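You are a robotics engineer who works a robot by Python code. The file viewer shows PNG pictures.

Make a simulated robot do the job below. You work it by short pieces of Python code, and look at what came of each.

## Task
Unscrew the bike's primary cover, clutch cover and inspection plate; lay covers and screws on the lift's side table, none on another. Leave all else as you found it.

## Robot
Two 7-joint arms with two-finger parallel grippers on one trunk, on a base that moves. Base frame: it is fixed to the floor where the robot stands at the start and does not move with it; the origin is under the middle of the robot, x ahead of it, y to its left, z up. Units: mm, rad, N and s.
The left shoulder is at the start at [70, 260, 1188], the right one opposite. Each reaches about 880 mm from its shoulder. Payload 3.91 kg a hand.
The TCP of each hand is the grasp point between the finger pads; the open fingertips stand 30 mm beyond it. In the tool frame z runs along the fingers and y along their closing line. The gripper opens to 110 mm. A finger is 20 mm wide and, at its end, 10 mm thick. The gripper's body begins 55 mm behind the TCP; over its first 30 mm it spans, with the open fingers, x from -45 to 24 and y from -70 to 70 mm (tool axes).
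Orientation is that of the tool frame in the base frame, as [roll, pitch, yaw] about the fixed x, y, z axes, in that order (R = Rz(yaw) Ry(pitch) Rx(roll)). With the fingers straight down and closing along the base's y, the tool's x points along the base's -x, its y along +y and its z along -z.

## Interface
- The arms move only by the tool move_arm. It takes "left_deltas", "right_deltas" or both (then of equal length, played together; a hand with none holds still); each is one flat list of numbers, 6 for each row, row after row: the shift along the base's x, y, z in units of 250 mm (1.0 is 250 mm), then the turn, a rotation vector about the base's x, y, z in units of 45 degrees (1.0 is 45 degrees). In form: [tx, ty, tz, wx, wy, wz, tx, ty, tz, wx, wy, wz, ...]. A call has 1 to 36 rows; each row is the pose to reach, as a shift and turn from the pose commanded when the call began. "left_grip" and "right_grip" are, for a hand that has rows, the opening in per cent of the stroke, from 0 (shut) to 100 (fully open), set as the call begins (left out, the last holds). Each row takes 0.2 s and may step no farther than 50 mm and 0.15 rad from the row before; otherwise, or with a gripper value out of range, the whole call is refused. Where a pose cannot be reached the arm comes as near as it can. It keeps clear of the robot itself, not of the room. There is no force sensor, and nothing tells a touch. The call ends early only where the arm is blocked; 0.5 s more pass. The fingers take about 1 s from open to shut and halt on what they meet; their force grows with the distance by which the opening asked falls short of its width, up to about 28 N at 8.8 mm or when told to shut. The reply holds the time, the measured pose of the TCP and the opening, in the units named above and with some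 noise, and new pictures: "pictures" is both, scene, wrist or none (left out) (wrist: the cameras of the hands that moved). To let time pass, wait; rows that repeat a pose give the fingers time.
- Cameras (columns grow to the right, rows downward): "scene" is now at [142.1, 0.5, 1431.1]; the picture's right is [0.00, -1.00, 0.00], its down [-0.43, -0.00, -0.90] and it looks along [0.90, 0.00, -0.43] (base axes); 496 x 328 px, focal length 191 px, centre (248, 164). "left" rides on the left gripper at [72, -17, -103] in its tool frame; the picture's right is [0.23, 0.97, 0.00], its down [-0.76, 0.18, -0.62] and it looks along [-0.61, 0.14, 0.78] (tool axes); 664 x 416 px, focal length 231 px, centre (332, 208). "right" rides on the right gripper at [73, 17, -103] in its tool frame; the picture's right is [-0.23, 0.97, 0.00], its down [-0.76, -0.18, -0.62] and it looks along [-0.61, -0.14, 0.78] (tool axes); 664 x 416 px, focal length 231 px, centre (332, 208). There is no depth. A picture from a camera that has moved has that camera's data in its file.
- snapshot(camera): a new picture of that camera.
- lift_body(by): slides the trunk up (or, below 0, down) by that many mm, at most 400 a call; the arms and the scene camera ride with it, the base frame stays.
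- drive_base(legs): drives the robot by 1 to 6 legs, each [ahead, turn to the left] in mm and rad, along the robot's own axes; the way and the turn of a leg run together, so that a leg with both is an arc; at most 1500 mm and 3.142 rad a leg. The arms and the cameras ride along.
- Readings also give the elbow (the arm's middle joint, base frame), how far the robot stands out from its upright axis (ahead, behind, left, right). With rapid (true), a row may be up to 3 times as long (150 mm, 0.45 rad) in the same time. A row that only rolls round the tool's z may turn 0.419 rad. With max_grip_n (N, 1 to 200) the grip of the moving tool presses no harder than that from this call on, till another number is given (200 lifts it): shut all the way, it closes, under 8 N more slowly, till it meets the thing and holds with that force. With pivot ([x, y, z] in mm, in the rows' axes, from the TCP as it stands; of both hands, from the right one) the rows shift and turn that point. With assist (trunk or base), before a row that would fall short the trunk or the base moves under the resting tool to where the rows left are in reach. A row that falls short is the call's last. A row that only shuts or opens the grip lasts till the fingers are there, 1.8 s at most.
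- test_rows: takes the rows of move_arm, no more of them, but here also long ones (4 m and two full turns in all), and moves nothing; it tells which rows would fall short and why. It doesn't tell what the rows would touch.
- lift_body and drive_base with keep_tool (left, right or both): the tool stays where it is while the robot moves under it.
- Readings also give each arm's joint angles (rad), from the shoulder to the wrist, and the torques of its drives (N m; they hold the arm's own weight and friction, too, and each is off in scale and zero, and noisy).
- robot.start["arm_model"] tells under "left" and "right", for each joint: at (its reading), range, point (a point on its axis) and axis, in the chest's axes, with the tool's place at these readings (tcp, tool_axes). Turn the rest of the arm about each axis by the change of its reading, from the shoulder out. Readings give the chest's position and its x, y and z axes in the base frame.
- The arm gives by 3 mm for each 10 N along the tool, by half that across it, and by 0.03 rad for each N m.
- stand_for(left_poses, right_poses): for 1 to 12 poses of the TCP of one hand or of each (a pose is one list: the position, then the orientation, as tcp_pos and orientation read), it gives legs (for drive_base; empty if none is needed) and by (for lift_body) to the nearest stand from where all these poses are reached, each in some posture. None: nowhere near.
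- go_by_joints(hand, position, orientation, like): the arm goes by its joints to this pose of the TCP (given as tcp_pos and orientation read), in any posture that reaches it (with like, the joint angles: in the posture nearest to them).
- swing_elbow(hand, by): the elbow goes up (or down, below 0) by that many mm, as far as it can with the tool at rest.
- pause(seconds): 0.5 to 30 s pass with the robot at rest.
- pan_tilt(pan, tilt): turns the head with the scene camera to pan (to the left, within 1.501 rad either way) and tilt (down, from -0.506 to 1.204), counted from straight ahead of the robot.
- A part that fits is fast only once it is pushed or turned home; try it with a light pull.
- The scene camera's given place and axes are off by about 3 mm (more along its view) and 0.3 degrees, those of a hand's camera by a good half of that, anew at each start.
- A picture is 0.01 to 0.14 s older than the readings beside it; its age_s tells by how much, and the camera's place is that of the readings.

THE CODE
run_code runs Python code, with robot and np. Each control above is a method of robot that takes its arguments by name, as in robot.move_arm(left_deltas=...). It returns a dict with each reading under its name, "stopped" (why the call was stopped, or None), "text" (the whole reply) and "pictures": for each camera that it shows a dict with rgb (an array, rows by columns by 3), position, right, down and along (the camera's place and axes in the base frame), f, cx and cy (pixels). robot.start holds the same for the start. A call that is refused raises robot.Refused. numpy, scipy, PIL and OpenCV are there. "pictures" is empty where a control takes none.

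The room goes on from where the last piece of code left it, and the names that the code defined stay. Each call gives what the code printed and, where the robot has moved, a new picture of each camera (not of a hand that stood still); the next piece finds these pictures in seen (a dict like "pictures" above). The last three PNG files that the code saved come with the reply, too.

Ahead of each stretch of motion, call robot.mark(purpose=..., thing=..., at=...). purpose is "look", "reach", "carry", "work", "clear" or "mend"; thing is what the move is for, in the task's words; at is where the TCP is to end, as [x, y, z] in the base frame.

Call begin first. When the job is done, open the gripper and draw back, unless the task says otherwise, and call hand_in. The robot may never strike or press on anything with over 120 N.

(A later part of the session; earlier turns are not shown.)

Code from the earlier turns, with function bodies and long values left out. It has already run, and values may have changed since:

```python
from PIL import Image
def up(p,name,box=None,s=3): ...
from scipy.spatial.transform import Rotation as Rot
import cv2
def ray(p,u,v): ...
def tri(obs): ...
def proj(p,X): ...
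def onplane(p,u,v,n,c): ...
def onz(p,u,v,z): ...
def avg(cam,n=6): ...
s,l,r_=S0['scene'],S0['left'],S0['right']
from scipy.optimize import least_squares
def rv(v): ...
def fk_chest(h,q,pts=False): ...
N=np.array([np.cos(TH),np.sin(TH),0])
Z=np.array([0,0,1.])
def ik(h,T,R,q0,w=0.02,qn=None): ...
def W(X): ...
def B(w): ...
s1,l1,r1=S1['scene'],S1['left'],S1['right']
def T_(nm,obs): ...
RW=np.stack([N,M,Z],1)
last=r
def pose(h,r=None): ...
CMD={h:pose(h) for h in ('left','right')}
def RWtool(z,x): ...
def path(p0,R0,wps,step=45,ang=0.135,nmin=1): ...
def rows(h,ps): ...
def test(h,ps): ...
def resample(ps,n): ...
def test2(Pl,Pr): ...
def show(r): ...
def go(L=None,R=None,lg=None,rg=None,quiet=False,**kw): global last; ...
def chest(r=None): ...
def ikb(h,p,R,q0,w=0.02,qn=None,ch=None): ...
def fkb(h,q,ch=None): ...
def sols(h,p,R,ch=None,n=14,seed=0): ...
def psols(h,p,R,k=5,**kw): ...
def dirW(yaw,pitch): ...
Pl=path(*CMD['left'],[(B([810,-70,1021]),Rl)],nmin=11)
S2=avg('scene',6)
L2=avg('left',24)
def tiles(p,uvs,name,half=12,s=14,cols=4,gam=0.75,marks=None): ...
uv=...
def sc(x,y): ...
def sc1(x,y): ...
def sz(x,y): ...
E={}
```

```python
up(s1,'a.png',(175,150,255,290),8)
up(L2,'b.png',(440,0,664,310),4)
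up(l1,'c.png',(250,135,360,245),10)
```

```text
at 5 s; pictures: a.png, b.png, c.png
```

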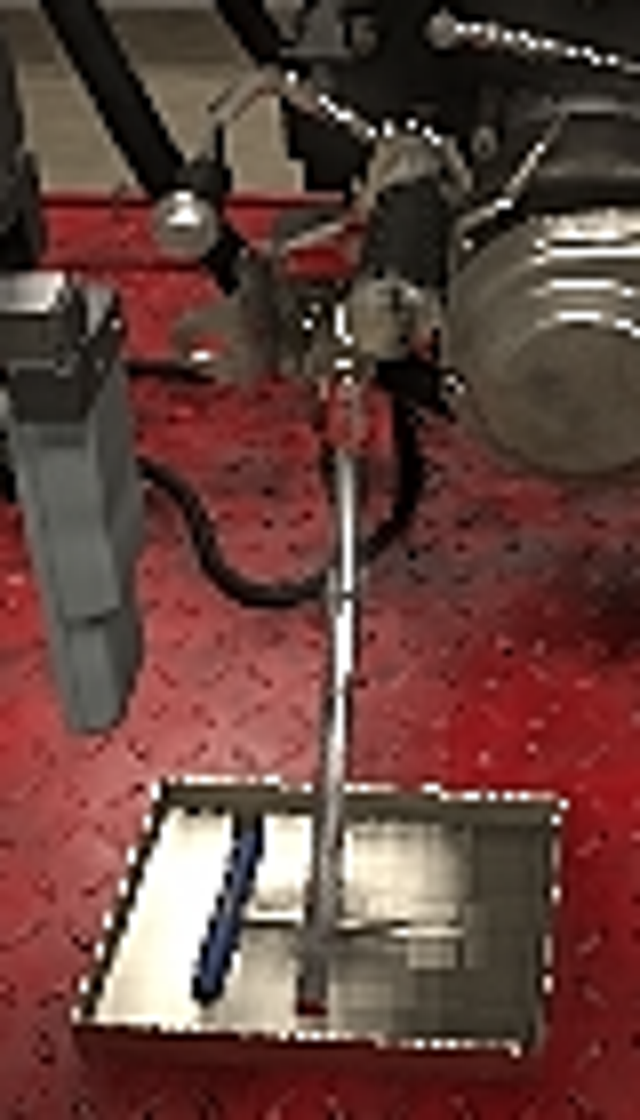

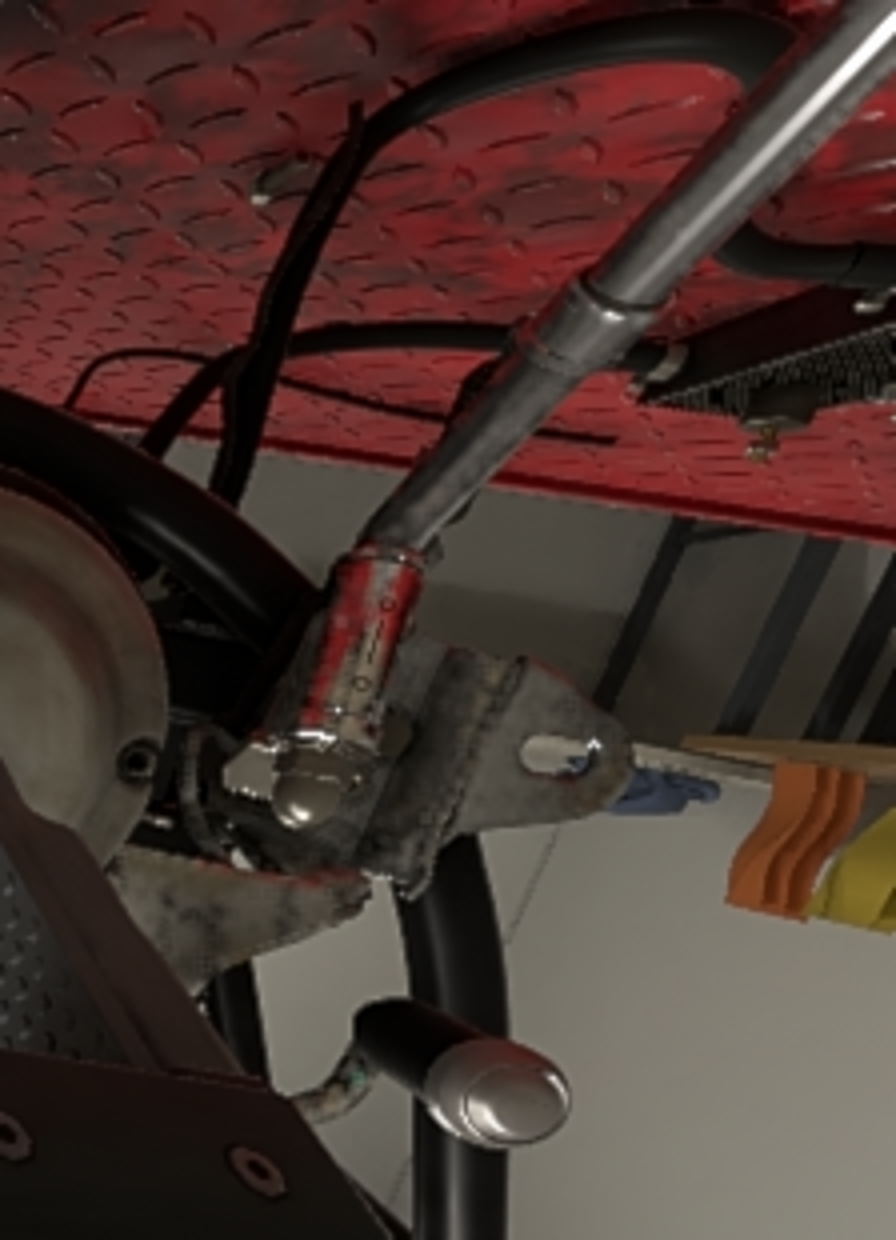

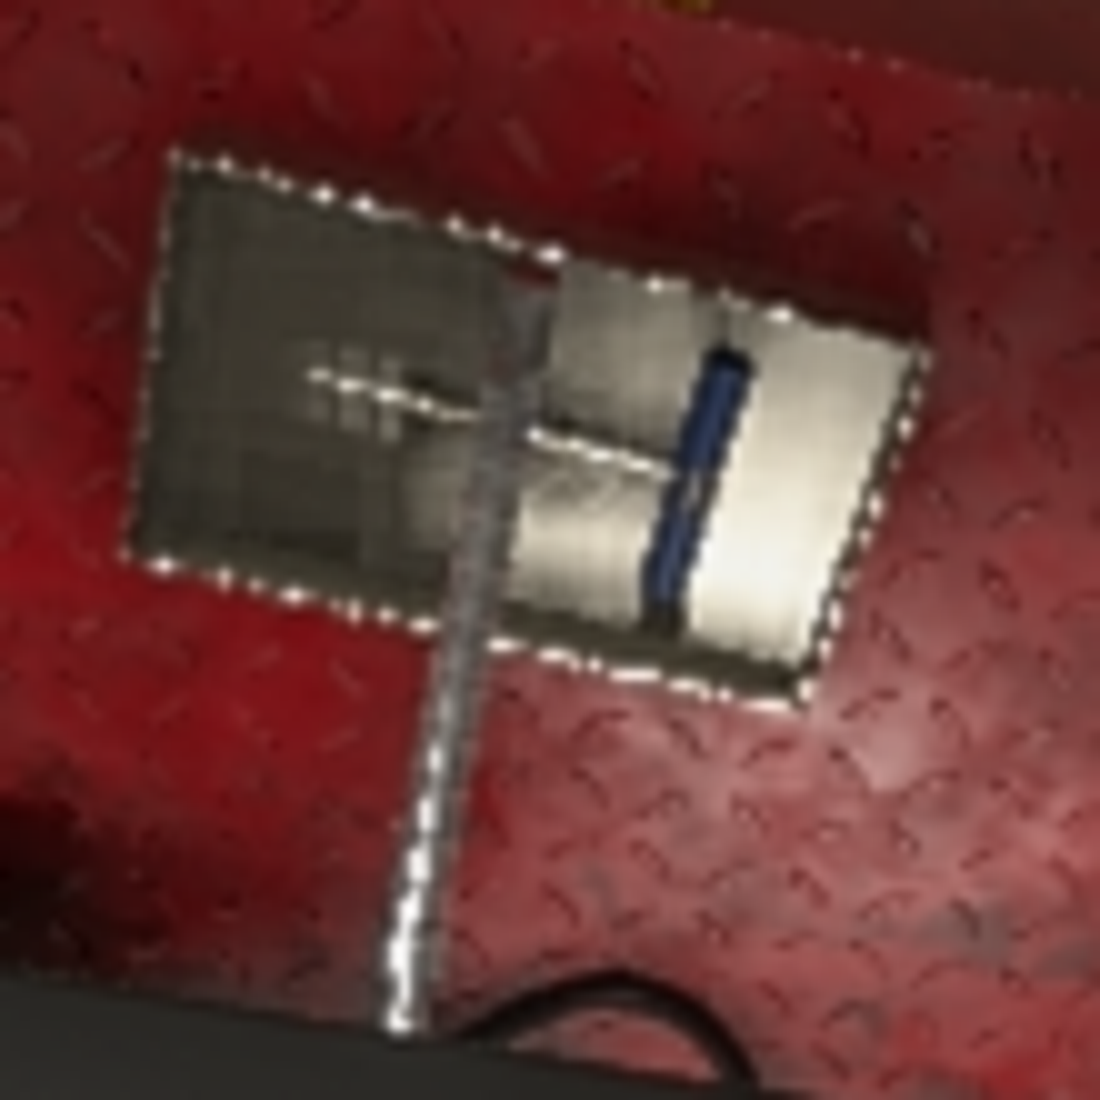

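```python
def a_(x,y): return (s1,175+x/8,150+y/8)
def b_(x,y): return (L2,440+x/4,y/4)
def c_(x,y): return (l1,250+x/10,135+y/10)
T_('shifter end',[a_(183,222),b_(515,1100)])
T_('stand collar',[a_(343,597),b_(615,305)])
T_('stand pivot top',[a_(345,315),b_(305,800)])
T_('stand pivot bottom',[a_(345,455),b_(375,555)])
T_('footpeg end',[a_(385,315),sz(148,418)])
T_('bracket hole',[a_(205,360),b_(560,757)])
for nm,p,q in (('NL',(78,1018),(925,350)),('NR',(525,1050),(175,155)),('FR',(562,803),(128,553)),('FL',(160,783),(803,708))):
    T_(nm,[a_(*p),c_(*q)])
for z in (722,728):
  print(z,[W(onz(*o,z)).round() for o in (c_(730,352),c_(663,600),c_(315,373),a_(205,1000),a_(250,820),a_(465,932))])
T_('pale bar1',[(r1,60+88/4,100+545/4),(s,1232/3,588/3)])
print([W(onz(r1,60+x/4,100+y/4,725)).round() for x,y in ((88,545),(168,605),(293,542),(1213,360),(1227,128),(1217,245),(1215,298))])
```

```text
shifter end [ 994.3  177.1 1075.2] [(-0.3, 0.2), (-1.5, -0.1)]
stand collar [956.5 106.7 885.8] [(0.4, -0.4), (3.7, -1.5)]
stand pivot top [1020.6  111.1 1006.6] [(-0.5, 0.3), (-2.4, 0.1)]
stand pivot bottom [1010.7  108.1  932.3] [(1.1, -0.7), (5.9, -1.2)]
footpeg end [ 892.6   66.2 1092. ] [(0.4, 0.1), (-0.3, -0.0)]
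bracket hole [1030.4  181.8  976.2] [(0.8, -0.6), (4.5, -0.5)]
NL [852.9 233.8 710.7] [(-0.1, 0.1), (-0.1, 0.1)]
NR [822.   12.3 744.3] [(0.4, -0.9), (0.7, -0.8)]
FR [9.846e+02 4.000e-01 7.103e+02] [(0.2, -0.6), (0.4, -0.7)]
FL [1001.6  232.5  702.1] [(0.3, -0.5), (0.4, -0.5)]
722 [array([861., 175., 722.]), array([956., 173., 722.]), array([898.,  53., 722.]), array([856., 171., 722.]), array([958., 171., 722.]), array([893.,  48., 722.])]
728 [array([858., 174., 728.]), array([952., 173., 728.]), array([895.,  54., 728.]), array([852., 169., 728.]), array([953., 169., 728.]), array([889.,  47., 728.])]
pale bar1 [  951.4 -1228.6   715.3] [(-0.1, 0.1), (-0.0, 0.1)]
[array([  945., -1211.,   725.]), array([ 1035., -1208.,   725.]), array([  985., -1015.,   725.]), array([ 971., -119.,  725.]), array([780., -83., 725.]), array([ 868., -102.,  725.]), array([ 913., -110.,  725.])]
at 5 s; pictures: none, as the robot has not moved
```

```python
def simq(h,ps,q0=None,ch=None):
    q=np.array(q0 if q0 is not None else last[h+'_joint angles'],float);out=[]
    for p,R in ps:
        q,e,er=ikb(h,p,R,q,w=0.01,ch=ch);out.append((q,e,er))
    return out
for xs in ([0,0,-1],[0,0,1]):
    Rp=RWtool(dirW(0,50),xs)
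    pg=B([872,173,748])
    pre=pg-Rp[:,2]*90
    print('x',xs,W(pre).round());psols('left',pg,Rp,k=4)
    Pl=path(*CMD['left'],[(pre,Rp),(pg,Rp)])
    print(len(Pl),test('left',Pl))
    o=simq('left',Pl);print(o[-1][0].round(2),max(x[1] for x in o))
```

```text
x [0, 0, -1] [814. 173. 817.]
   left 0.85 [ 0.67  0.45 -0.93  1.51 -0.52 -1.06  1.44] [534. 384. 926.]
   left 0.78 [ 0.56  0.38 -0.74  1.51 -0.41 -1.11  1.17] [510. 363. 897.]
   left 0.61 [ 0.4   0.21 -0.47  1.53 -0.11 -1.16  0.61] [471. 306. 856.]
   left 0.46 [ 0.34  0.06 -0.32  1.53  0.13 -1.16  0.19] [455. 255. 843.]
10 left hand would fall short: row 6, 7, 8, 9, 10 (row 6: joint 3, 7 at its end (1 is at the shoulder); short by 11.0 mm and 0.017 rad; another posture of the arm reaches the last pose; with assist the robot looks for a place from which the rows are in reach)
[ 1.57  0.05 -2.57  1.53 -0.71 -0.7  -3.  ] 19.83257725402703
x [0, 0, 1] [814. 173. 817.]
   left 0.89 [ 0.77  0.48 -1.09  1.5  -0.57 -1.02 -1.52] [553. 395. 951.]
   left 0.88 [ 0.82  0.5  -1.17  1.5  -0.58 -0.99 -1.43] [563. 399. 964.]
   left 0.87 [ 0.72  0.47 -1.    1.5  -0.54 -1.04 -1.61] [543. 390. 938.]
   left 0.87 [ 0.89  0.51 -1.27  1.5  -0.6  -0.97 -1.34] [574. 401. 979.]
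24 left hand would fall short: row 2, 3, 4, 5, 6, 7, 8, 9, 10, 11, 12, 13, 14, 15, 16, 17, 18, 19, 20, 21, 22, 23, 24 (row 2: joint 7 at its end (1 is at the shoulder); short by 13.0 mm and 0.122 rad; another posture of the arm reaches the last pose; with assist the robot looks for a place from which the rows are in reach)
[ 1.87 -0.4  -2.57  2.48 -1.47 -0.83 -3.  ] 263.1430380103905
at 5 s; pictures: scene
```

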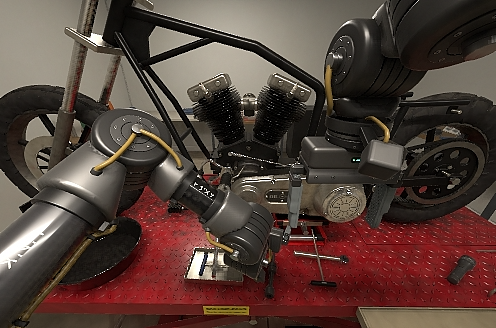

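```python
def jpath(h,qs,pend=None,Rend=None,step=45,ang=0.135,ch=None):
    """Cartesian rows that follow a joint-space interpolation"""
    dense=[]
    for qa,qb in zip(qs[:-1],qs[1:]):
        for t in np.linspace(0,1,120): dense.append(fkb(h,np.array(qa)*(1-t)+np.array(qb)*t,ch)[:2])
    p0,R0=CMD[h];n=len(dense)
    d0=p0-dense[0][0];w0=Rot.from_matrix(R0@dense[0][1].T).as_rotvec()
    d1=(pend-dense[-1][0]) if pend is not None else np.zeros(3)
    w1=Rot.from_matrix(Rend@dense[-1][1].T).as_rotvec() if Rend is not None else np.zeros(3)
    dense=[(p+d0*(1-i/(n-1))+d1*i/(n-1),rv(w0*(1-i/(n-1))+w1*i/(n-1))@R) for i,(p,R) in enumerate(dense)]
    return thin(dense,step,ang)
def thin(dense,step=45,ang=0.135,n=None):
    c=[0]
    for (a,A),(b,Bm) in zip(dense[:-1],dense[1:]):
        c.append(c[-1]+max(np.linalg.norm(b-a)/step,Rot.from_matrix(Bm@A.T).magnitude()/ang)+1e-9)
    c=np.array(c);n=max(n or 1,int(np.ceil(c[-1])));out=[]
    for t in np.linspace(0,c[-1],n+1)[1:]:
        i=min(max(np.searchsorted(c,t),1),len(c)-1);f=(t-c[i-1])/(c[i]-c[i-1])
        (a,A),(b,Bm)=dense[i-1],dense[i]
        out.append((a+(b-a)*f,rv(Rot.from_matrix(Bm@A.T).as_rotvec()*f)@A))
    return out
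Rp=RWtool(dirW(0,50),[0,0,1]);pg=B([872,173,748]);pre=pg-Rp[:,2]*75
qpre,e,er=ikb('left',pre,Rp,[0.8,0.5,-1.15,1.6,-0.57,-1.0,-1.45]);print(qpre.round(2),e)
Pl=jpath('left',[last['left_joint angles'],qpre],pre,Rp)
for p,R in Pl[::2]: print(W(p).round(),W(R[:,2]).round(2),W(R[:,0]).round(2))
print(len(Pl),test('left',Pl))
```

```text
[ 0.78  0.52 -0.96  1.77 -1.09 -1.16 -1.09] 0.039407183550069724
[ 806.  -76. 1014.] [ 0.84 -0.32 -0.44] [-0.45  0.03 -0.89]
[ 800.  -84. 1002.] [ 0.82 -0.35 -0.46] [-0.55 -0.21 -0.81]
[797. -88. 993.] [ 0.8  -0.36 -0.48] [-0.6  -0.43 -0.67]
[797. -87. 984.] [ 0.78 -0.37 -0.5 ] [-0.61 -0.62 -0.49]
[800. -82. 975.] [ 0.77 -0.37 -0.52] [-0.56 -0.78 -0.28]
[805. -72. 964.] [ 0.76 -0.36 -0.54] [-0.46 -0.89 -0.06]
[812. -56. 952.] [ 0.76 -0.34 -0.56] [-0.31 -0.94  0.15]
[820. -36. 937.] [ 0.75 -0.31 -0.58] [-0.12 -0.93  0.33]
[827.  -9. 919.] [ 0.74 -0.27 -0.61] [ 0.08 -0.87  0.49]
[832.  22. 898.] [ 0.73 -0.22 -0.64] [ 0.29 -0.75  0.6 ]
[835.  59. 874.] [ 0.72 -0.17 -0.68] [ 0.49 -0.58  0.66]
[834. 101. 847.] [ 0.69 -0.11 -0.71] [ 0.64 -0.36  0.68]
[829. 148. 820.] [ 0.66 -0.04 -0.75] [ 0.74 -0.12  0.66]
26 left hand would fall short: row 25 (row 25: joint 3, 7 at its end (1 is at the shoulder); short by 21.0 mm and 4.119 rad; another posture of the arm reaches the last pose; with assist the robot looks for a place from which the rows are in reach)
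at 5 s; pictures: scene
```

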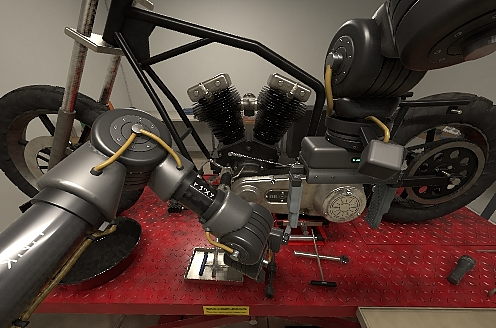

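```python
def rows(h,ps):
    p0,R0=CMD[h];o=[];prev=np.zeros(3)
    for p,R in ps:
        w=Rot.from_matrix(R@R0.T).as_rotvec();a=np.linalg.norm(w)
        if a>1e-6:
            c=[w/a*(a+2*np.pi*k) for k in (-2,-1,0,1)]
            w=min(c,key=lambda x:np.linalg.norm(x-prev))
        prev=w
        o+=list((p-p0)/250)+list(w/(np.pi/4))
    return [float(x) for x in o]
def sstep(t): return t*t*(3-2*t)
pre=pg-Rp[:,2]*95
p0=CMD['left'][0];n=len(Pl)
Pl2=[]
for i,(p,R) in enumerate(Pl):
    t=(i+1)/n
    Pl2.append((p0+(pre-p0)*sstep(t)+np.sin(np.pi*t)*(-25*N+25*Z),R))
tt=test('left',Pl2);print(tt)
if tt.startswith('every'):
    robot.mark(purpose='reach',thing='blue T-key in the tray',at=pre.tolist())
    r=go(L=Pl2,lg=36)
    L3=avg('left',12)
    up(L3,'a.png',None,2)
```

```text
every row is in reach
TEXT: ["left joints allow a turn about the tool's z of: [2.967, -6.283]"]
t=10.9 stopped=None
 left W=[812.1 174.6 821.3] err=[1.2 1.6 0.5] rot=[-0.004  0.     0.003] grip=39.5 q=[ 1.29  0.56 -1.7   1.87 -1.04 -0.96 -0.5 ]
 right W=[ 603.2 -142.8 1256.4] err=[ 1.6 -0.1  2. ] rot=[0. 0. 0.] grip=109.9 q=[ 2.66  0.35 -1.83  2.   -1.22  0.97 -3.01]
at 11 s; pictures: scene, left, a.png
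```

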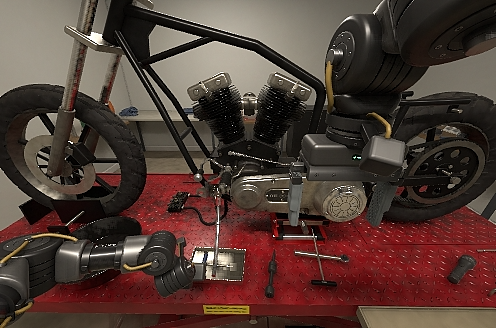

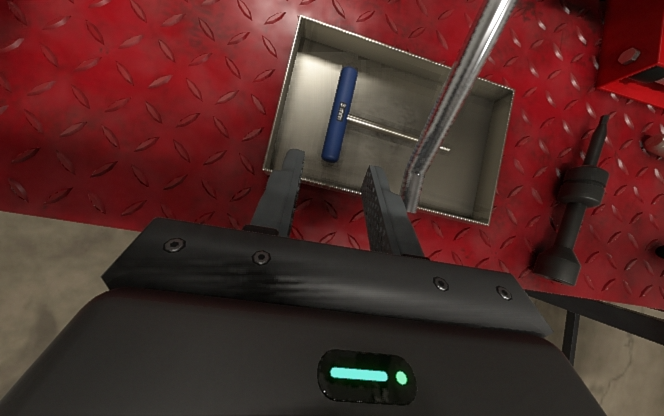

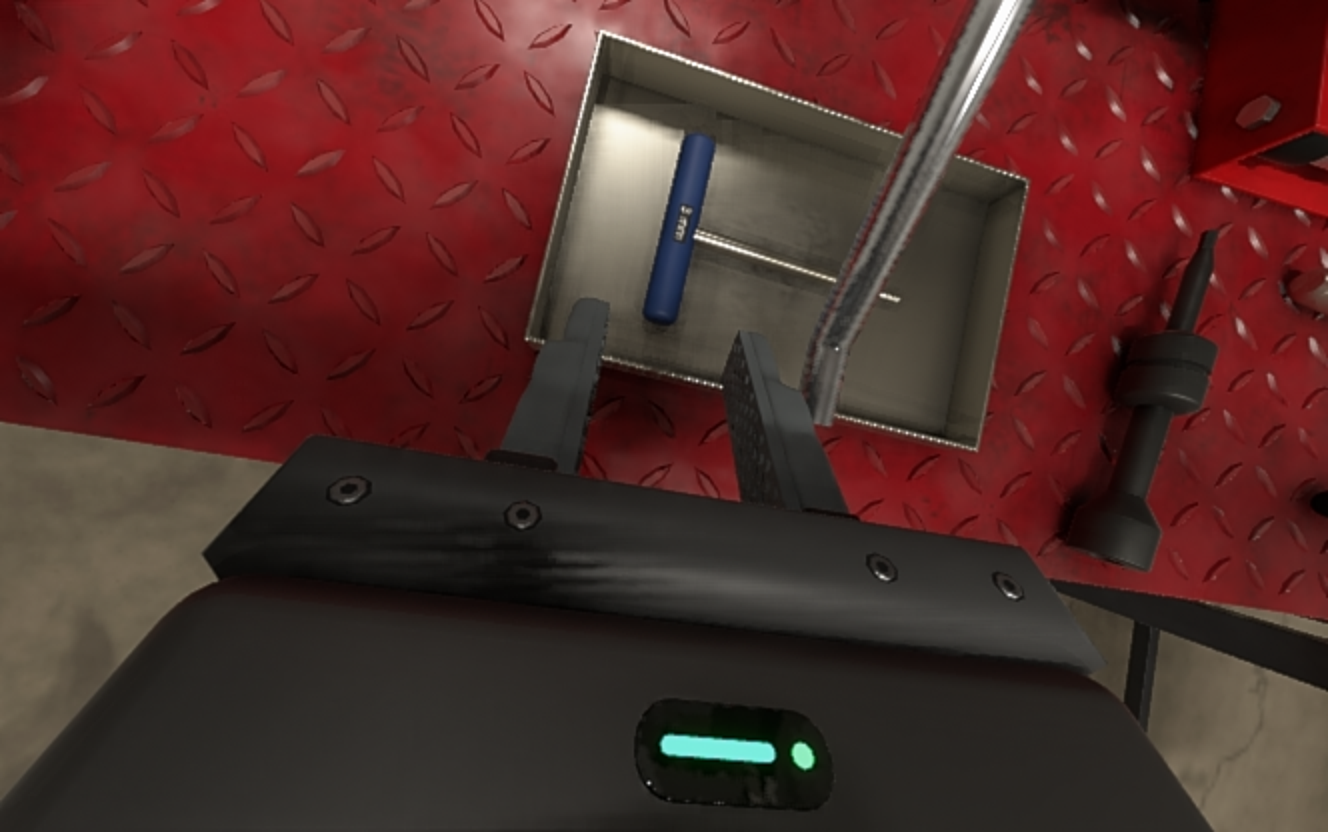

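```python
S3=avg('scene',8)
up(L3,'a.png',(255,5,525,235),5)
up(S3,'b.png',(180,235,260,295),12)
def d_(x,y): return (L3,x/2,y/2)
for nm,o in (('NL',[d_(526,339),a_(78,1018),c_(925,350)]),('NR',[d_(977,449),a_(525,1050),c_(175,155)]),('FR',[d_(1028,181),a_(562,803),c_(128,553)]),('FL',[d_(600,32),a_(160,783),c_(803,708)]),
  ('tip',[d_(900,299),c_(308,373),a_(465,932)]),('junction',[d_(694,234),c_(672,470)]),('barnear',[d_(659,318),c_(730,355),a_(205,995)]),('barfar',[d_(700,137),c_(663,600),a_(250,822)]),('foot',[d_(820,423),a_(312,998),c_(530,292)]),('knee',[d_(833,345),a_(322,935)])):
    T_(nm,o)
```

```text
NL [834.  225.6 741.4] [(-0.1, -1.4), (-0.7, -0.3), (-0.8, -0.8)]
NR [819.4  11.9 751.7] [(-3.3, 2.1), (0.4, -1.5), (-0.0, -0.6)]
FR [956.5   2.8 747.9] [(-3.3, 2.3), (-0.6, -1.3), (-1.1, -1.0)]
FL [977.6 222.8 734.1] [(-4.0, 2.8), (0.2, -1.2), (-0.8, -0.7)]
tip [891.8  48.9 730. ] [(-2.4, 1.0), (-0.9, -0.8), (-0.4, -1.0)]
junction [890.5 162.9 750. ] [(-1.4, 1.3), (-0.4, 0.4)]
barnear [857.  171.  727.9] [(-2.7, -0.0), (-1.0, -0.8), (-0.1, -0.7)]
barfar [941.7 167.5 741.1] [(-1.6, -1.2), (-1.1, -0.5), (-0.5, -0.1)]
foot [817.2 109.3 786.6] [(-2.1, -0.6), (-0.6, -1.0), (-1.2, -1.3)]
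knee [846.5 107.2 784.5] [(-1.1, 1.0), (0.2, -0.3)]
at 11 s; pictures: a.png, b.png
```

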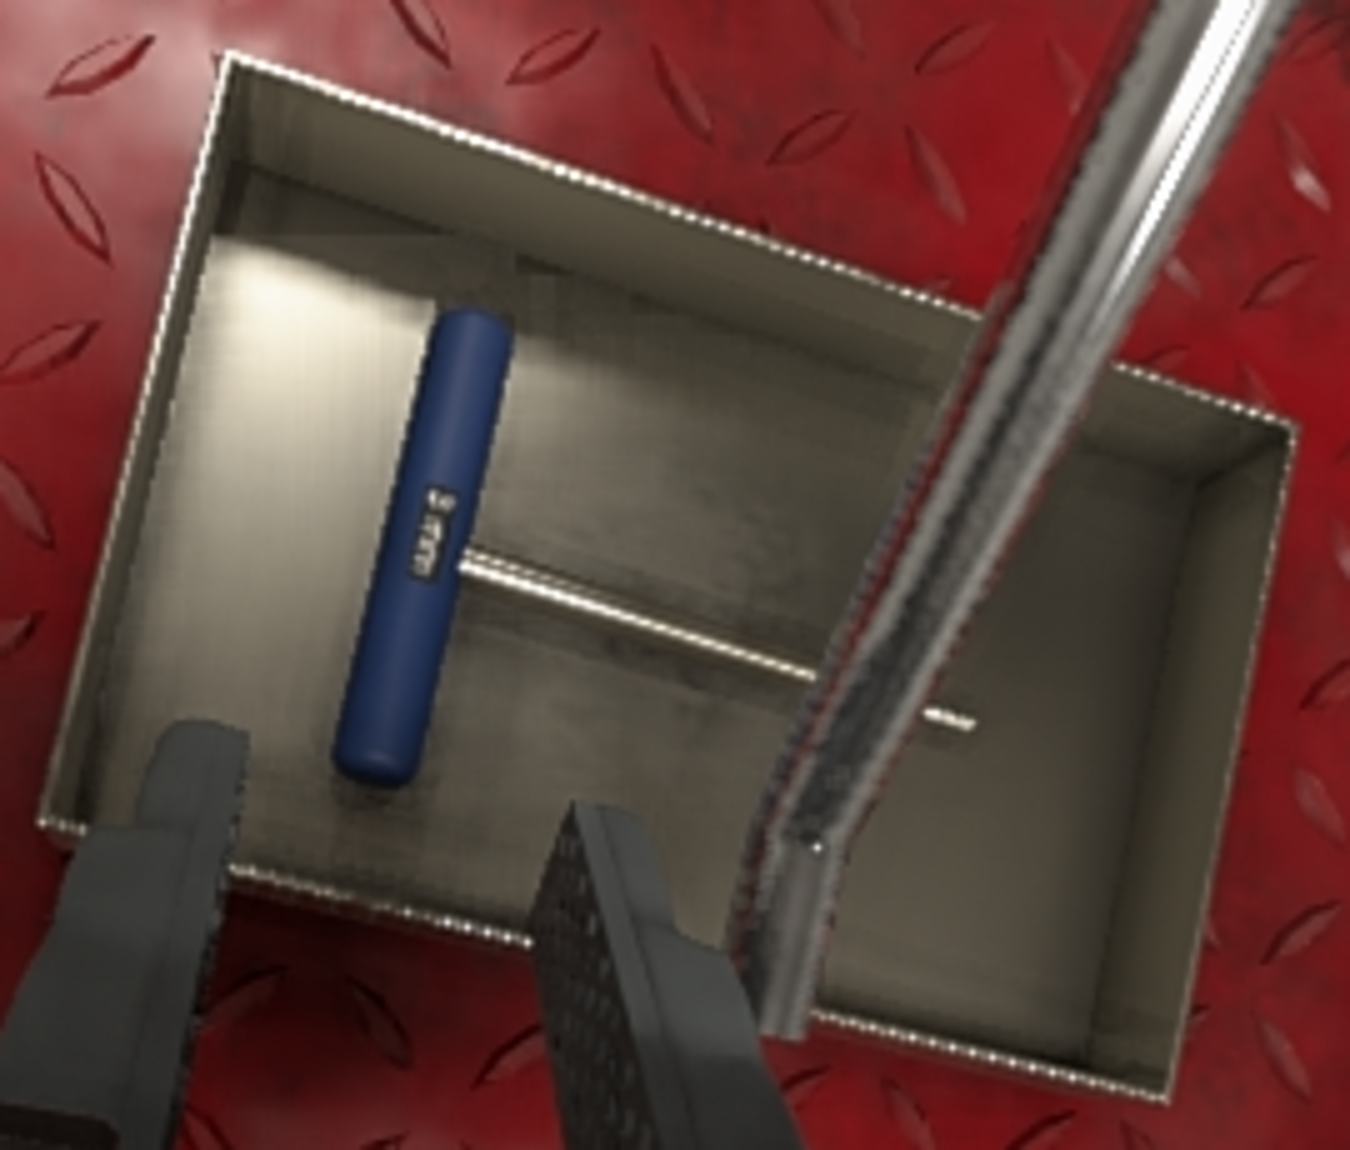

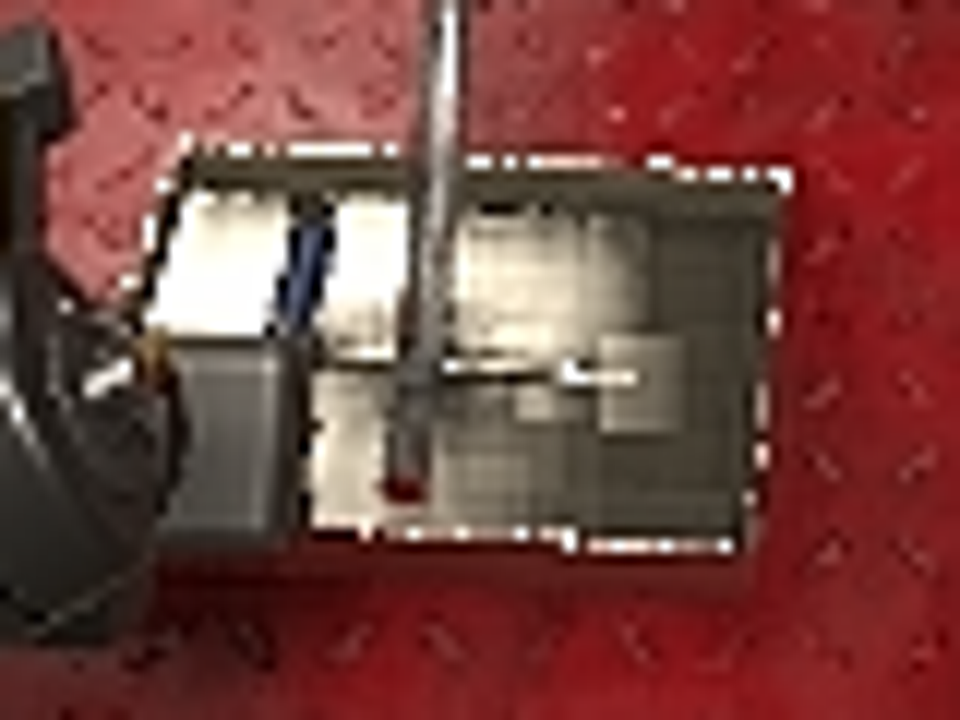

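```python
from scipy.sparse import lil_matrix
IM={}   # name -> (cam, picture)
for nm,cam,p in (('s0','scene',s),('l0','left',l),('r0','right',r_),('s1','scene',s1),('l1','left',l1),('r1','right',r1),('l2','left',L2),('s2','scene',S2),('l3','left',L3),('s3','scene',S3)): IM[nm]=(cam,p)
def camR(p):
    R=np.stack([p['right'],p['down'],p['along']],1);u,_,vt=np.linalg.svd(R);return u@vt
CAL={c:np.zeros(6) for c in ('scene','left','right')}
def corr(p,c,d=np.zeros(6)):
    R=camR(p);q=dict(p);x=c+d
    q['position']=np.array(p['position'])+R@x[:3];R=R@rv(x[3:]/1000)
    q['right'],q['down'],q['along']=R.T
    return q
OBS=[]
def ob(pt,*lst,sig=0.5):
    for nm,u,v in lst: OBS.append((pt,nm,u,v,sig))
def A1(x,y): return ('s1',175+x/8,150+y/8)
def C1(x,y): return ('l1',250+x/10,135+y/10)
def D3(x,y): return ('l3',255+x/5,5+y/5)
def S3_(x,y): return ('s3',180+x/12,235+y/12)
def Z0(x,y): return ('s0',150+x/7,110+y/7)
ob('NL',D3(42,822),A1(78,1018),C1(925,350),Z0(122,912),('l0',100+1068/4,100+485/4),('r0',200+1295/4,100+297/4),('r1',60+1708/4,100+107/4))
ob('NR',D3(1167,1100),A1(525,1050),C1(175,155),S3_(740,547),Z0(458,880),('l0',100+817/4,100+470/4),('r1',60+1372/4,100+160/4))
ob('FR',D3(1297,428),A1(562,803),C1(128,553),S3_(790,180),Z0(462,740),('r1',60+1375/4,100+330/4))
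ob('FL',D3(228,55),A1(160,783),C1(803,708),S3_(183,148),Z0(165,765))
ob('ktip',D3(975,722),C1(308,373),S3_(637,378),sig=0.8)
ob('klabel',D3(432,535),C1(692,492),sig=0.7)
ob('foot',D3(783,1030),S3_(403,490),C1(530,285),sig=1.2)
ob('tablec',('s0',150+1042/7,110+897/7),('r0',200+522/4,100+455/4),('s1',1070/3,922/3),('r1',60+815/4,100+183/4),('l1',212/2,168/2),sig=0.8)
ob('lab1',('s0',150+248/7,110+1025/7),('l0',100+977/4,100+392/4),('r0',200+1143/4,100+235/4),('l1',1284/4,100+141/4),('r1',60+1562/4,100+10/4),('s1',175+225/8,225+642/8))
ob('lab2',('s0',150+505/7,110+988/7),('l0',100+787/4,100+385/4),('l1',1050/4,100+87/4),('r1',60+1322/4,100+67/4),('s1',175+597/8,225+648/8))
def SC(x,y,n='s2'): return (n,220+x/9,160+y/9)
def SZ(x,y): return ('s0',180+x/10,120+y/10)
ob('C1',('l2',179.0,102.5),SC(950,484),('l1',90,211.5),sig=0.8)
ob('C2',('l2',103.0,88.2),SC(1247,486),('l1',23.5,199.5),sig=0.8)
ob('I2',('l2',315.5,148),SC(557,366),SZ(610,503),sig=0.7)
ob('I3',('l2',357.4,172.8),SC(420,326),SZ(487,478),sig=0.7)
ob('I4',('l2',310,177.6),SC(564,293),SZ(612,437),sig=0.7)
ob('cc',('l2',100+155/4,20+415/4),SC(1122,427),('l1',166/4,100+462/4))
PT={};DP={}
def BA(extra=None,verbose=True,sp=0.8,sr=1.2):
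    pts=sorted({o[0] for o in OBS});ims=sorted({o[1] for o in OBS});cams=list(CAL)
    for k in pts:
        if k not in PT: PT[k]=tri([(corr(IM[o[1]][1],CAL[IM[o[1]][0]]),o[2],o[3]) for o in OBS if o[0]==k])[0]
    x0=np.r_[np.concatenate([CAL[c] for c in cams]),np.concatenate([DP.get(i,np.zeros(6)) for i in ims]),np.concatenate([PT[k] for k in pts])]
    sg={'scene':np.array([3,3,5,5,5,5.]),'left':np.array([1.7,1.7,3,3.5,3.5,3]),'right':np.array([1.7,1.7,3,3.5,3.5,3])}
    byim={i:[o for o in OBS if o[1]==i] for i in ims};pi={k:j for j,k in enumerate(pts)}
    def unpack(x): return dict(zip(cams,x[:18].reshape(3,6))),dict(zip(ims,x[18:18+6*len(ims)].reshape(-1,6))),x[18+6*len(ims):].reshape(-1,3)
    def f(x):
        c,d,P=unpack(x);res=[]
        for i in ims:
            q=corr(IM[i][1],c[IM[i][0]],d[i]);oo=byim[i]
            res.append(((proj(q,P[[pi[o[0]] for o in oo]])-np.array([o[2:4] for o in oo]))/np.array([[o[4]] for o in oo])).ravel())
        res+=[c[k]/sg[k] for k in cams]+[d[i]/np.array([sp]*3+[sr]*3) for i in ims]
        if extra: res.append(np.array(extra({k:W(P[pi[k]]) for k in pts})))
        return np.concatenate(res)
    S=least_squares(f,x0,loss='soft_l1',f_scale=2,x_scale=1.0)
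    c,d,P=unpack(S.x);CAL.update(c);DP.update(d);PT.update(dict(zip(pts,P)))
    cov=np.linalg.inv(S.jac.T@S.jac);sd=np.sqrt(np.diag(cov))
    if verbose:
        for j,k in enumerate(cams): print(k,c[k].round(2),'+-',sd[6*j:6*j+6].round(1))
        o=18+6*len(ims)
        for j,k in enumerate(pts):
            Cw=RW.T@cov[o+3*j:o+3*j+3,o+3*j:o+3*j+3]@RW
            e=[np.linalg.norm(proj(cp(x[1]),P[j])-x[2:4]) for x in OBS if x[0]==k]
            print(k,W(P[j]).round(1),'+-',np.sqrt(np.diag(Cw)).round(1),'res',np.round(e,1))
def cp(i): return corr(IM[i][1],CAL[IM[i][0]],DP.get(i,np.zeros(6)))
BA(lambda P:[(P[k][2]-P['NL'][2])/0.3 for k in ('NR','FR','FL')])
# gripper body in the tool frame
pL,RL=pose('left')
def totool(p,pt,Rt):
    q=dict(p);q['position']=Rt.T@(p['position']-pt)
    for k in ('right','down','along'): q[k]=Rt.T@p[k]
    return q
LT=totool(L3,pL,RL);print(LT['position'],LT['along'])
for u,v in ((157,217),(511,273),(102,277),(551,333)): print(onplane(LT,u,v,[0,0,1],-55).round(1),onplane(LT,u,v,[1,0,0],24).round(1))
for x,y in ((248,730),(575,802),(530,920),(625,808),(165,725)): print('finger',onplane(LT,255+x/5,5+y/5,[0,0,1],30).round(1))
```

```text
scene [ 0.55 -1.76 -1.9   4.49 -0.86  1.41] +- [2.3 2.5 2.8 3.2 2.7 2.8]
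left [-0.49 -0.12  2.    1.35 -3.6   1.28] +- [1.1 1.2 1.6 2.3 2.3 2.1]
right [-0.23  0.77  1.89 -1.54 -3.95  2.77] +- [1.5 1.5 2.4 2.4 2.5 2.5]
C1 [ 922.1 -292.6  976.6] +- [3.  3.2 1.6] res [0.6 0.8 0.7]
C2 [ 921.2 -407.9  976.5] +- [2.5 3.7 1.7] res [0.1 0.7 0.2]
FL [968.6 218.3 747.5] +- [1.8 0.9 2.2] res [0.2 0.5 0.3 0.2 0.2]
FR [957.9   2.2 747.4] +- [1.7 1.2 2.2] res [0.1 0.4 0.2 0.8 0.2 0.5]
I2 [ 977.4 -141.   994.6] +- [5.  1.9 1.5] res [0.1 0.2 0.3]
I3 [ 978.8  -82.4 1013.6] +- [4.8 1.4 1.4] res [0.2 0.2 0.5]
I4 [ 976.3 -140.9 1032.3] +- [4.4 1.8 1.4] res [0.  0.2 0.3]
NL [831.9 224.6 747.4] +- [1.3 0.9 2.2] res [0.2 0.9 0.4 0.3 0.6 0.5 0.1]
NR [821.4   8.8 747.5] +- [1.3 1.1 2.2] res [0.1 1.4 0.3 0.7 0.5 0.2 1.2]
cc [ 920.1 -348.9 1009.4] +- [2.1 2.8 1.3] res [0.1 0.4 0.1]
foot [817.3 108.5 785.9] +- [1.6 2.1 4.3] res [0.2 0.8 0.4]
klabel [896.4 168.3 745. ] +- [ 5.   1.3 10.2] res [0.1 0.3]
ktip [892.9  48.5 728.7] +- [2.2 2.1 4. ] res [0.  0.1 0. ]
lab1 [762.8 142.6 705.2] +- [2.1 1.3 3.8] res [0.2 0.4 0.4 0.4 0.3 0.1]
lab2 [761.5 -17.4 708.4] +- [2.2 1.2 4.2] res [0.3 0.1 0.1 0.6 0.6]
tablec [ 752.3 -379.   728.4] +- [2.9 3.5 5.1] res [0.2 0.2 0.8 1.  0.5]
[  74.95904526  -14.95720841 -104.00112235] [-0.60661832  0.14155748  0.78229488]
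[ 22.8 -52.9 -55. ] [ 24.  -52.1 -56.1]
[ 22.8  61.4 -55. ] [ 24.   59.6 -56.1]
[-11.9 -78.4 -55. ] [ 24.  -52.2 -75.2]
[-13.6 112.7 -55. ] [ 24.   58.4 -75.8]
finger [ 11.2 -17.4  30. ]
finger [10.8 25.2 30. ]
finger [-8.  25.1 30. ]
finger [11.5 31.8 30. ]
finger [  9.5 -27.5  30. ]
at 11 s; pictures: none, as the robot has not moved
```

```python
print('right cam S1',r1['position'],r1['along'],r1['right'])
q=robot.snapshot(camera='right')['pictures']['right'];print('now',q['position'],q['along'],q['right'])
q=robot.snapshot(camera='left')['pictures']['left'];print('left now',q['position'],L3['position'],seen['left']['position'] if 'left' in seen else None)
for i in range(4):
    r=robot.pause(seconds=0.5)
    for h in ('left','right'):
        q=robot.snapshot(camera=h)['pictures'][h]
        pt,Rt=pose(h,r);pf,Rf,_=fkb(h,r[h+'_joint angles'],chest(r))
        print(h,'tcp',pt,'fk',pf.round(1),'cam',q['position'],q['along'],'intool',totool(q,pt,Rt)['position'].round(1),totool(q,pt,Rt)['along'].round(4),totool(q,pf,Rf)['position'].round(1),'chest',r['chest position'])
last=r
```

```text
right cam S1 [ 543.2  -28.7 1359.9] [ 0.6226 -0.0218 -0.7822] [0.0379 0.9993 0.0024]
now [ 544.4  -27.9 1358.5] [ 0.6222 -0.0226 -0.7826] [0.0378 0.9993 0.0011]
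left now [754.6 333.1 949.1] [754.6 333.1 949.1] [754.6 333.1 949.1]
left tcp [767.1 318.7 820.2] fk [766.5 320.4 820.6] cam [754.9 332.7 945.8] [ 0.0646 -0.1326 -0.9891] intool [  73.5  -15.7 -102.3] [-0.6057  0.1402  0.7833] [  73.6  -14.1 -101.8] chest [235.9, 23.3, 1187.9]
right tcp [ 619.   -30.5 1256. ] fk [ 618.6  -29.6 1255.1] cam [ 544.3  -27.9 1358.1] [ 0.6221 -0.0223 -0.7827] intool [  73.1   16.9 -101.9] [-0.6083 -0.1412  0.7811] [  72.7   16.1 -102.9] chest [235.9, 23.3, 1187.9]
left tcp [767.2 318.7 820.3] fk [766.5 320.4 820.6] cam [754.9 332.6 945.9] [ 0.0648 -0.1325 -0.9891] intool [  73.4  -15.7 -102.4] [-0.6056  0.1401  0.7834] [  73.6  -14.  -101.9] chest [235.9, 23.3, 1187.9]
right tcp [ 619.   -30.5 1256. ] fk [ 618.6  -29.7 1255.1] cam [ 544.3  -28.  1358.1] [ 0.6221 -0.0222 -0.7827] intool [  72.9   16.8 -102.1] [-0.6068 -0.1411  0.7823] [  72.7   16.  -102.9] chest [235.9, 23.3, 1187.9]
left tcp [767.2 318.7 820.3] fk [766.5 320.4 820.6] cam [754.9 332.7 945.9] [ 0.0649 -0.1325 -0.9891] intool [  73.4  -15.8 -102.4] [-0.6055  0.1401  0.7835] [  73.6  -14.1 -101.8] chest [235.9, 23.3, 1187.9]
right tcp [ 619.   -30.5 1256. ] fk [ 618.6  -29.6 1255.1] cam [ 544.3  -28.  1358.1] [ 0.6221 -0.0222 -0.7826] intool [  72.9   16.8 -102.1] [-0.6068 -0.1411  0.7822] [  72.7   16.  -102.9] chest [235.9, 23.3, 1187.9]
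left tcp [767.1 318.8 820.3] fk [766.5 320.4 820.6] cam [754.9 332.7 945.9] [ 0.0648 -0.1325 -0.9891] intool [  73.5  -15.6 -102.3] [-0.6056  0.1401  0.7834] [  73.6  -14.1 -101.8] chest [235.9, 23.3, 1187.9]
right tcp [ 619.   -30.5 1256. ] fk [ 618.6  -29.6 1255.1] cam [ 544.3  -27.9 1358.1] [ 0.6221 -0.0222 -0.7826] intool [  72.9   16.9 -102.1] [-0.6068 -0.1411  0.7822] [  72.7   16.1 -102.9] chest [235.9, 23.3, 1187.9]
at 13 s; pictures: scene
```

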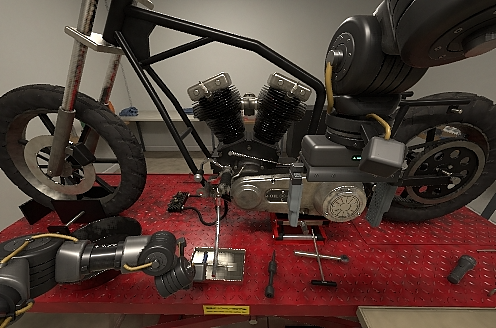

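```python
L3b=avg('left',12)
g=lambda p:cv2.cvtColor(np.asarray(p['rgb'],np.float32),cv2.COLOR_RGB2GRAY)
print(cv2.phaseCorrelate(g(L3)[:200,20:280],g(L3b)[:200,20:280]))
q=cp('l3')
for z in (728,732,736):
    print(z,[W(onz(q,255+x/5,5+y/5,z)).round(1) for x,y in ((376,786),(472,308),(335,750),(420,765),(433,330),(514,340),(460,562),(975,722))])
# floor corners of the tray give its depth
for nm,(x,y) in (('FL',(248,165)),('FR',(1197,480)),('NR',(1085,1055))):
    o,d=ray(q,255+x/5,5+y/5);X=PT[nm];t=((X-o)[:2]@d[:2])/(d[:2]@d[:2]);print(nm,W(o+t*d).round(1))
```

```text
((-0.051694696373175475, -0.4644115622002687), 0.9927095945852774)
728 [array([854.1, 168.6, 728. ]), array([950. , 166.6, 728. ]), array([859.2, 177.5, 728. ]), array([859.8, 161. , 728. ]), array([943.7, 173.3, 728. ]), array([946. , 157.3, 728. ]), array([900.4, 160.2, 728. ]), array([893.1,  48.1, 728. ])]
732 [array([853.1, 169. , 732. ]), array([947.3, 167. , 732. ]), array([858.2, 177.8, 732. ]), array([858.8, 161.5, 732. ]), array([941.1, 173.6, 732. ]), array([943.4, 157.9, 732. ]), array([898.6, 160.7, 732. ]), array([891.5,  50.7, 732. ])]
736 [array([852.2, 169.4, 736. ]), array([944.6, 167.5, 736. ]), array([857.1, 178. , 736. ]), array([857.7, 162. , 736. ]), array([938.5, 173.9, 736. ]), array([940.7, 158.5, 736. ]), array([896.8, 161.3, 736. ]), array([889.8,  53.3, 736. ])]
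FL [969.3 214.  722.7]
FR [958.5   2.6 724.1]
NR [829.6  10.1 726.1]
at 13 s; pictures: none, as the robot has not moved
```

```python
def fuse(h,r=None,pic=None):
    r=r or last
    pt,Rt=pose(h,r);pf,Rf,_=fkb(h,r[h+'_joint angles'],chest(r))
    return (pt+pf)/2,rv(Rot.from_matrix(Rf@Rt.T).as_rotvec()/2)@Rt
Rg=rv(Z*np.radians(-5))@rv(N*np.radians(-6))@RWtool(dirW(0,50),[0,0,1])
print('z',W(Rg[:,2]).round(3),'y',W(Rg[:,1]).round(3))
contact=B([866,171,726])
pg=contact-(30*Rg[:,2]-10*Rg[:,0])
print(W(pg),'body corners',[W(pg+Rg@[x,y,-55]).round() for x in (-45,24) for y in (-57,57)])
off=fuse('left')[0]-CMD['left'][0];print('off',W(off))
KEYB=dict(pg=pg,Rg=Rg)
Pl=path(*CMD['left'],[(pg-Rg[:,2]*45,Rg)],step=30)+path(pg-Rg[:,2]*45,Rg,[(pg-off,Rg)],step=16)
print(test('left',Pl))
robot.mark(purpose='reach',thing='blue 3 mm T-key',at=pg.tolist())
r=go(L=Pl,lg=33)
up(avg('left',6),'a.png',None,2)
```

```text
z [ 0.633 -0.136 -0.762] y [-0.087 -0.991  0.105]
[854.68897129 175.07542881 755.24810266] body corners [array([790., 239., 762.]), array([780., 126., 774.]), array([843., 239., 807.]), array([833., 126., 818.])]
off [ 1.25494224  1.5196225  -0.32936972]
every row is in reach
TEXT: ["left joints allow a turn about the tool's z of: [2.443, -5.585]"]
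t=14.4 stopped=None
 left W=[854.1 173.6 755.2] err=[ 0.7 -0.  -0.4] rot=[ 0.004 -0.     0.002] grip=36.7 q=[ 1.18  0.59 -1.77  1.61 -0.47 -0.75 -1.02]
 right W=[ 603.1 -143.1 1256. ] err=[ 1.6 -0.4  1.6] rot=[0. 0. 0.] grip=109.9 q=[ 2.66  0.35 -1.83  2.   -1.22  0.97 -3.01]
at 14 s; pictures: scene, left, a.png
```

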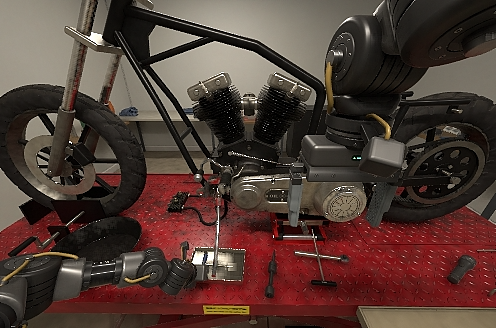

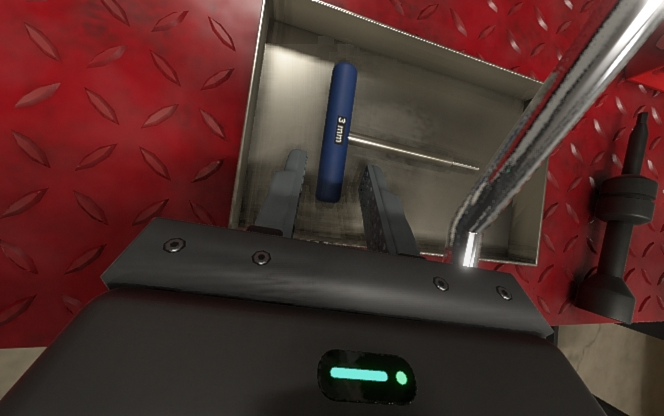

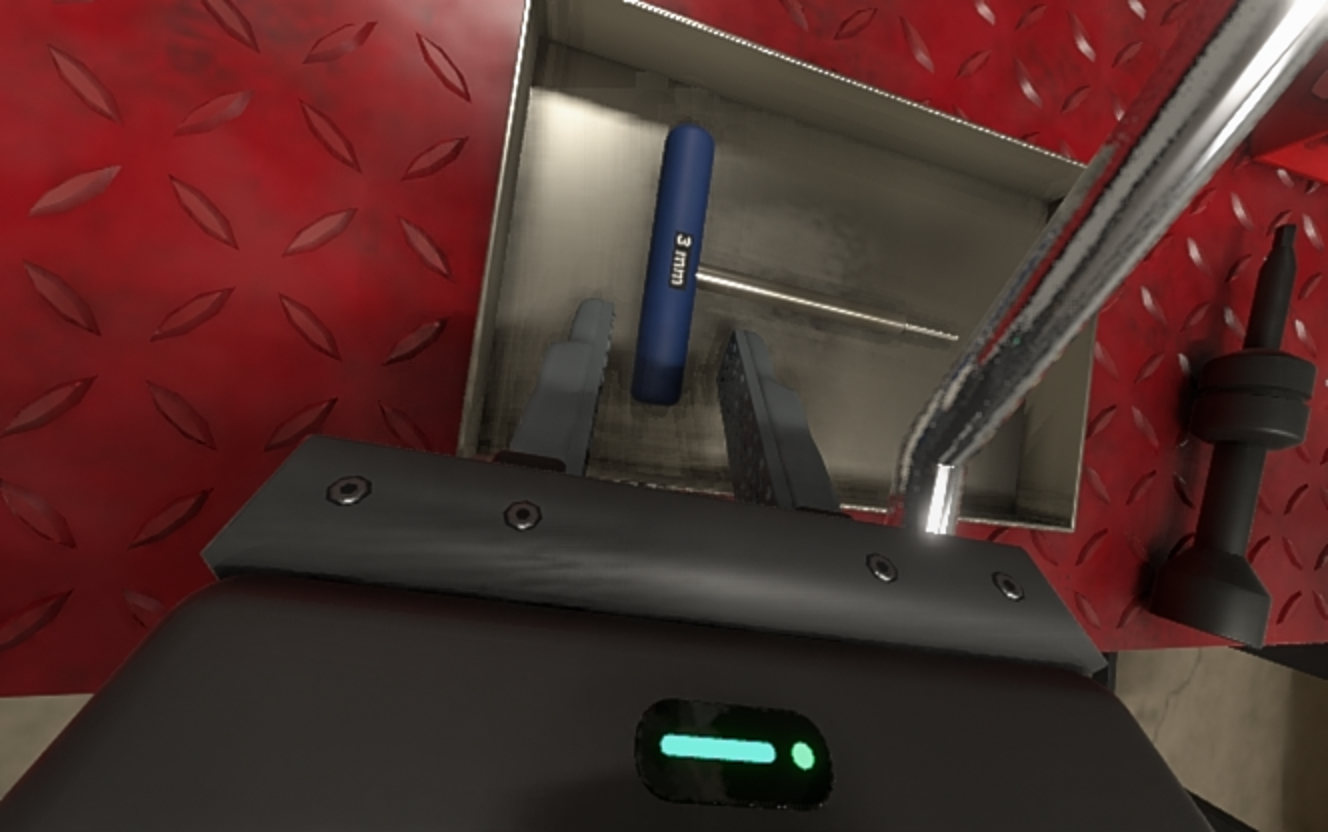

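```python
L4=avg('left',10);IM['l4']=('left',L4);IM['l3']=('left',L3b);DP.pop('l3',None)
# l3 observations were clicked in the earlier frame: shift them
OBS[:]=[(a,b,u-0.05,v-0.46,s_) if b=='l3' else (a,b,u,v,s_) for a,b,u,v,s_ in OBS]
tiles(L4,[(341,130),(478.5,169),(537,265.5),(305,37),(273,21),(643,113)],'a.png',half=20,s=8,cols=3)
tiles(L3b,[(341.4,111.6),(450,149),(488.4,224.5),(305,37),(304.6,37.5),(606,115)],'b.png',half=20,s=8,cols=3)
```

```text
at 14 s; pictures: a.png, b.png
```

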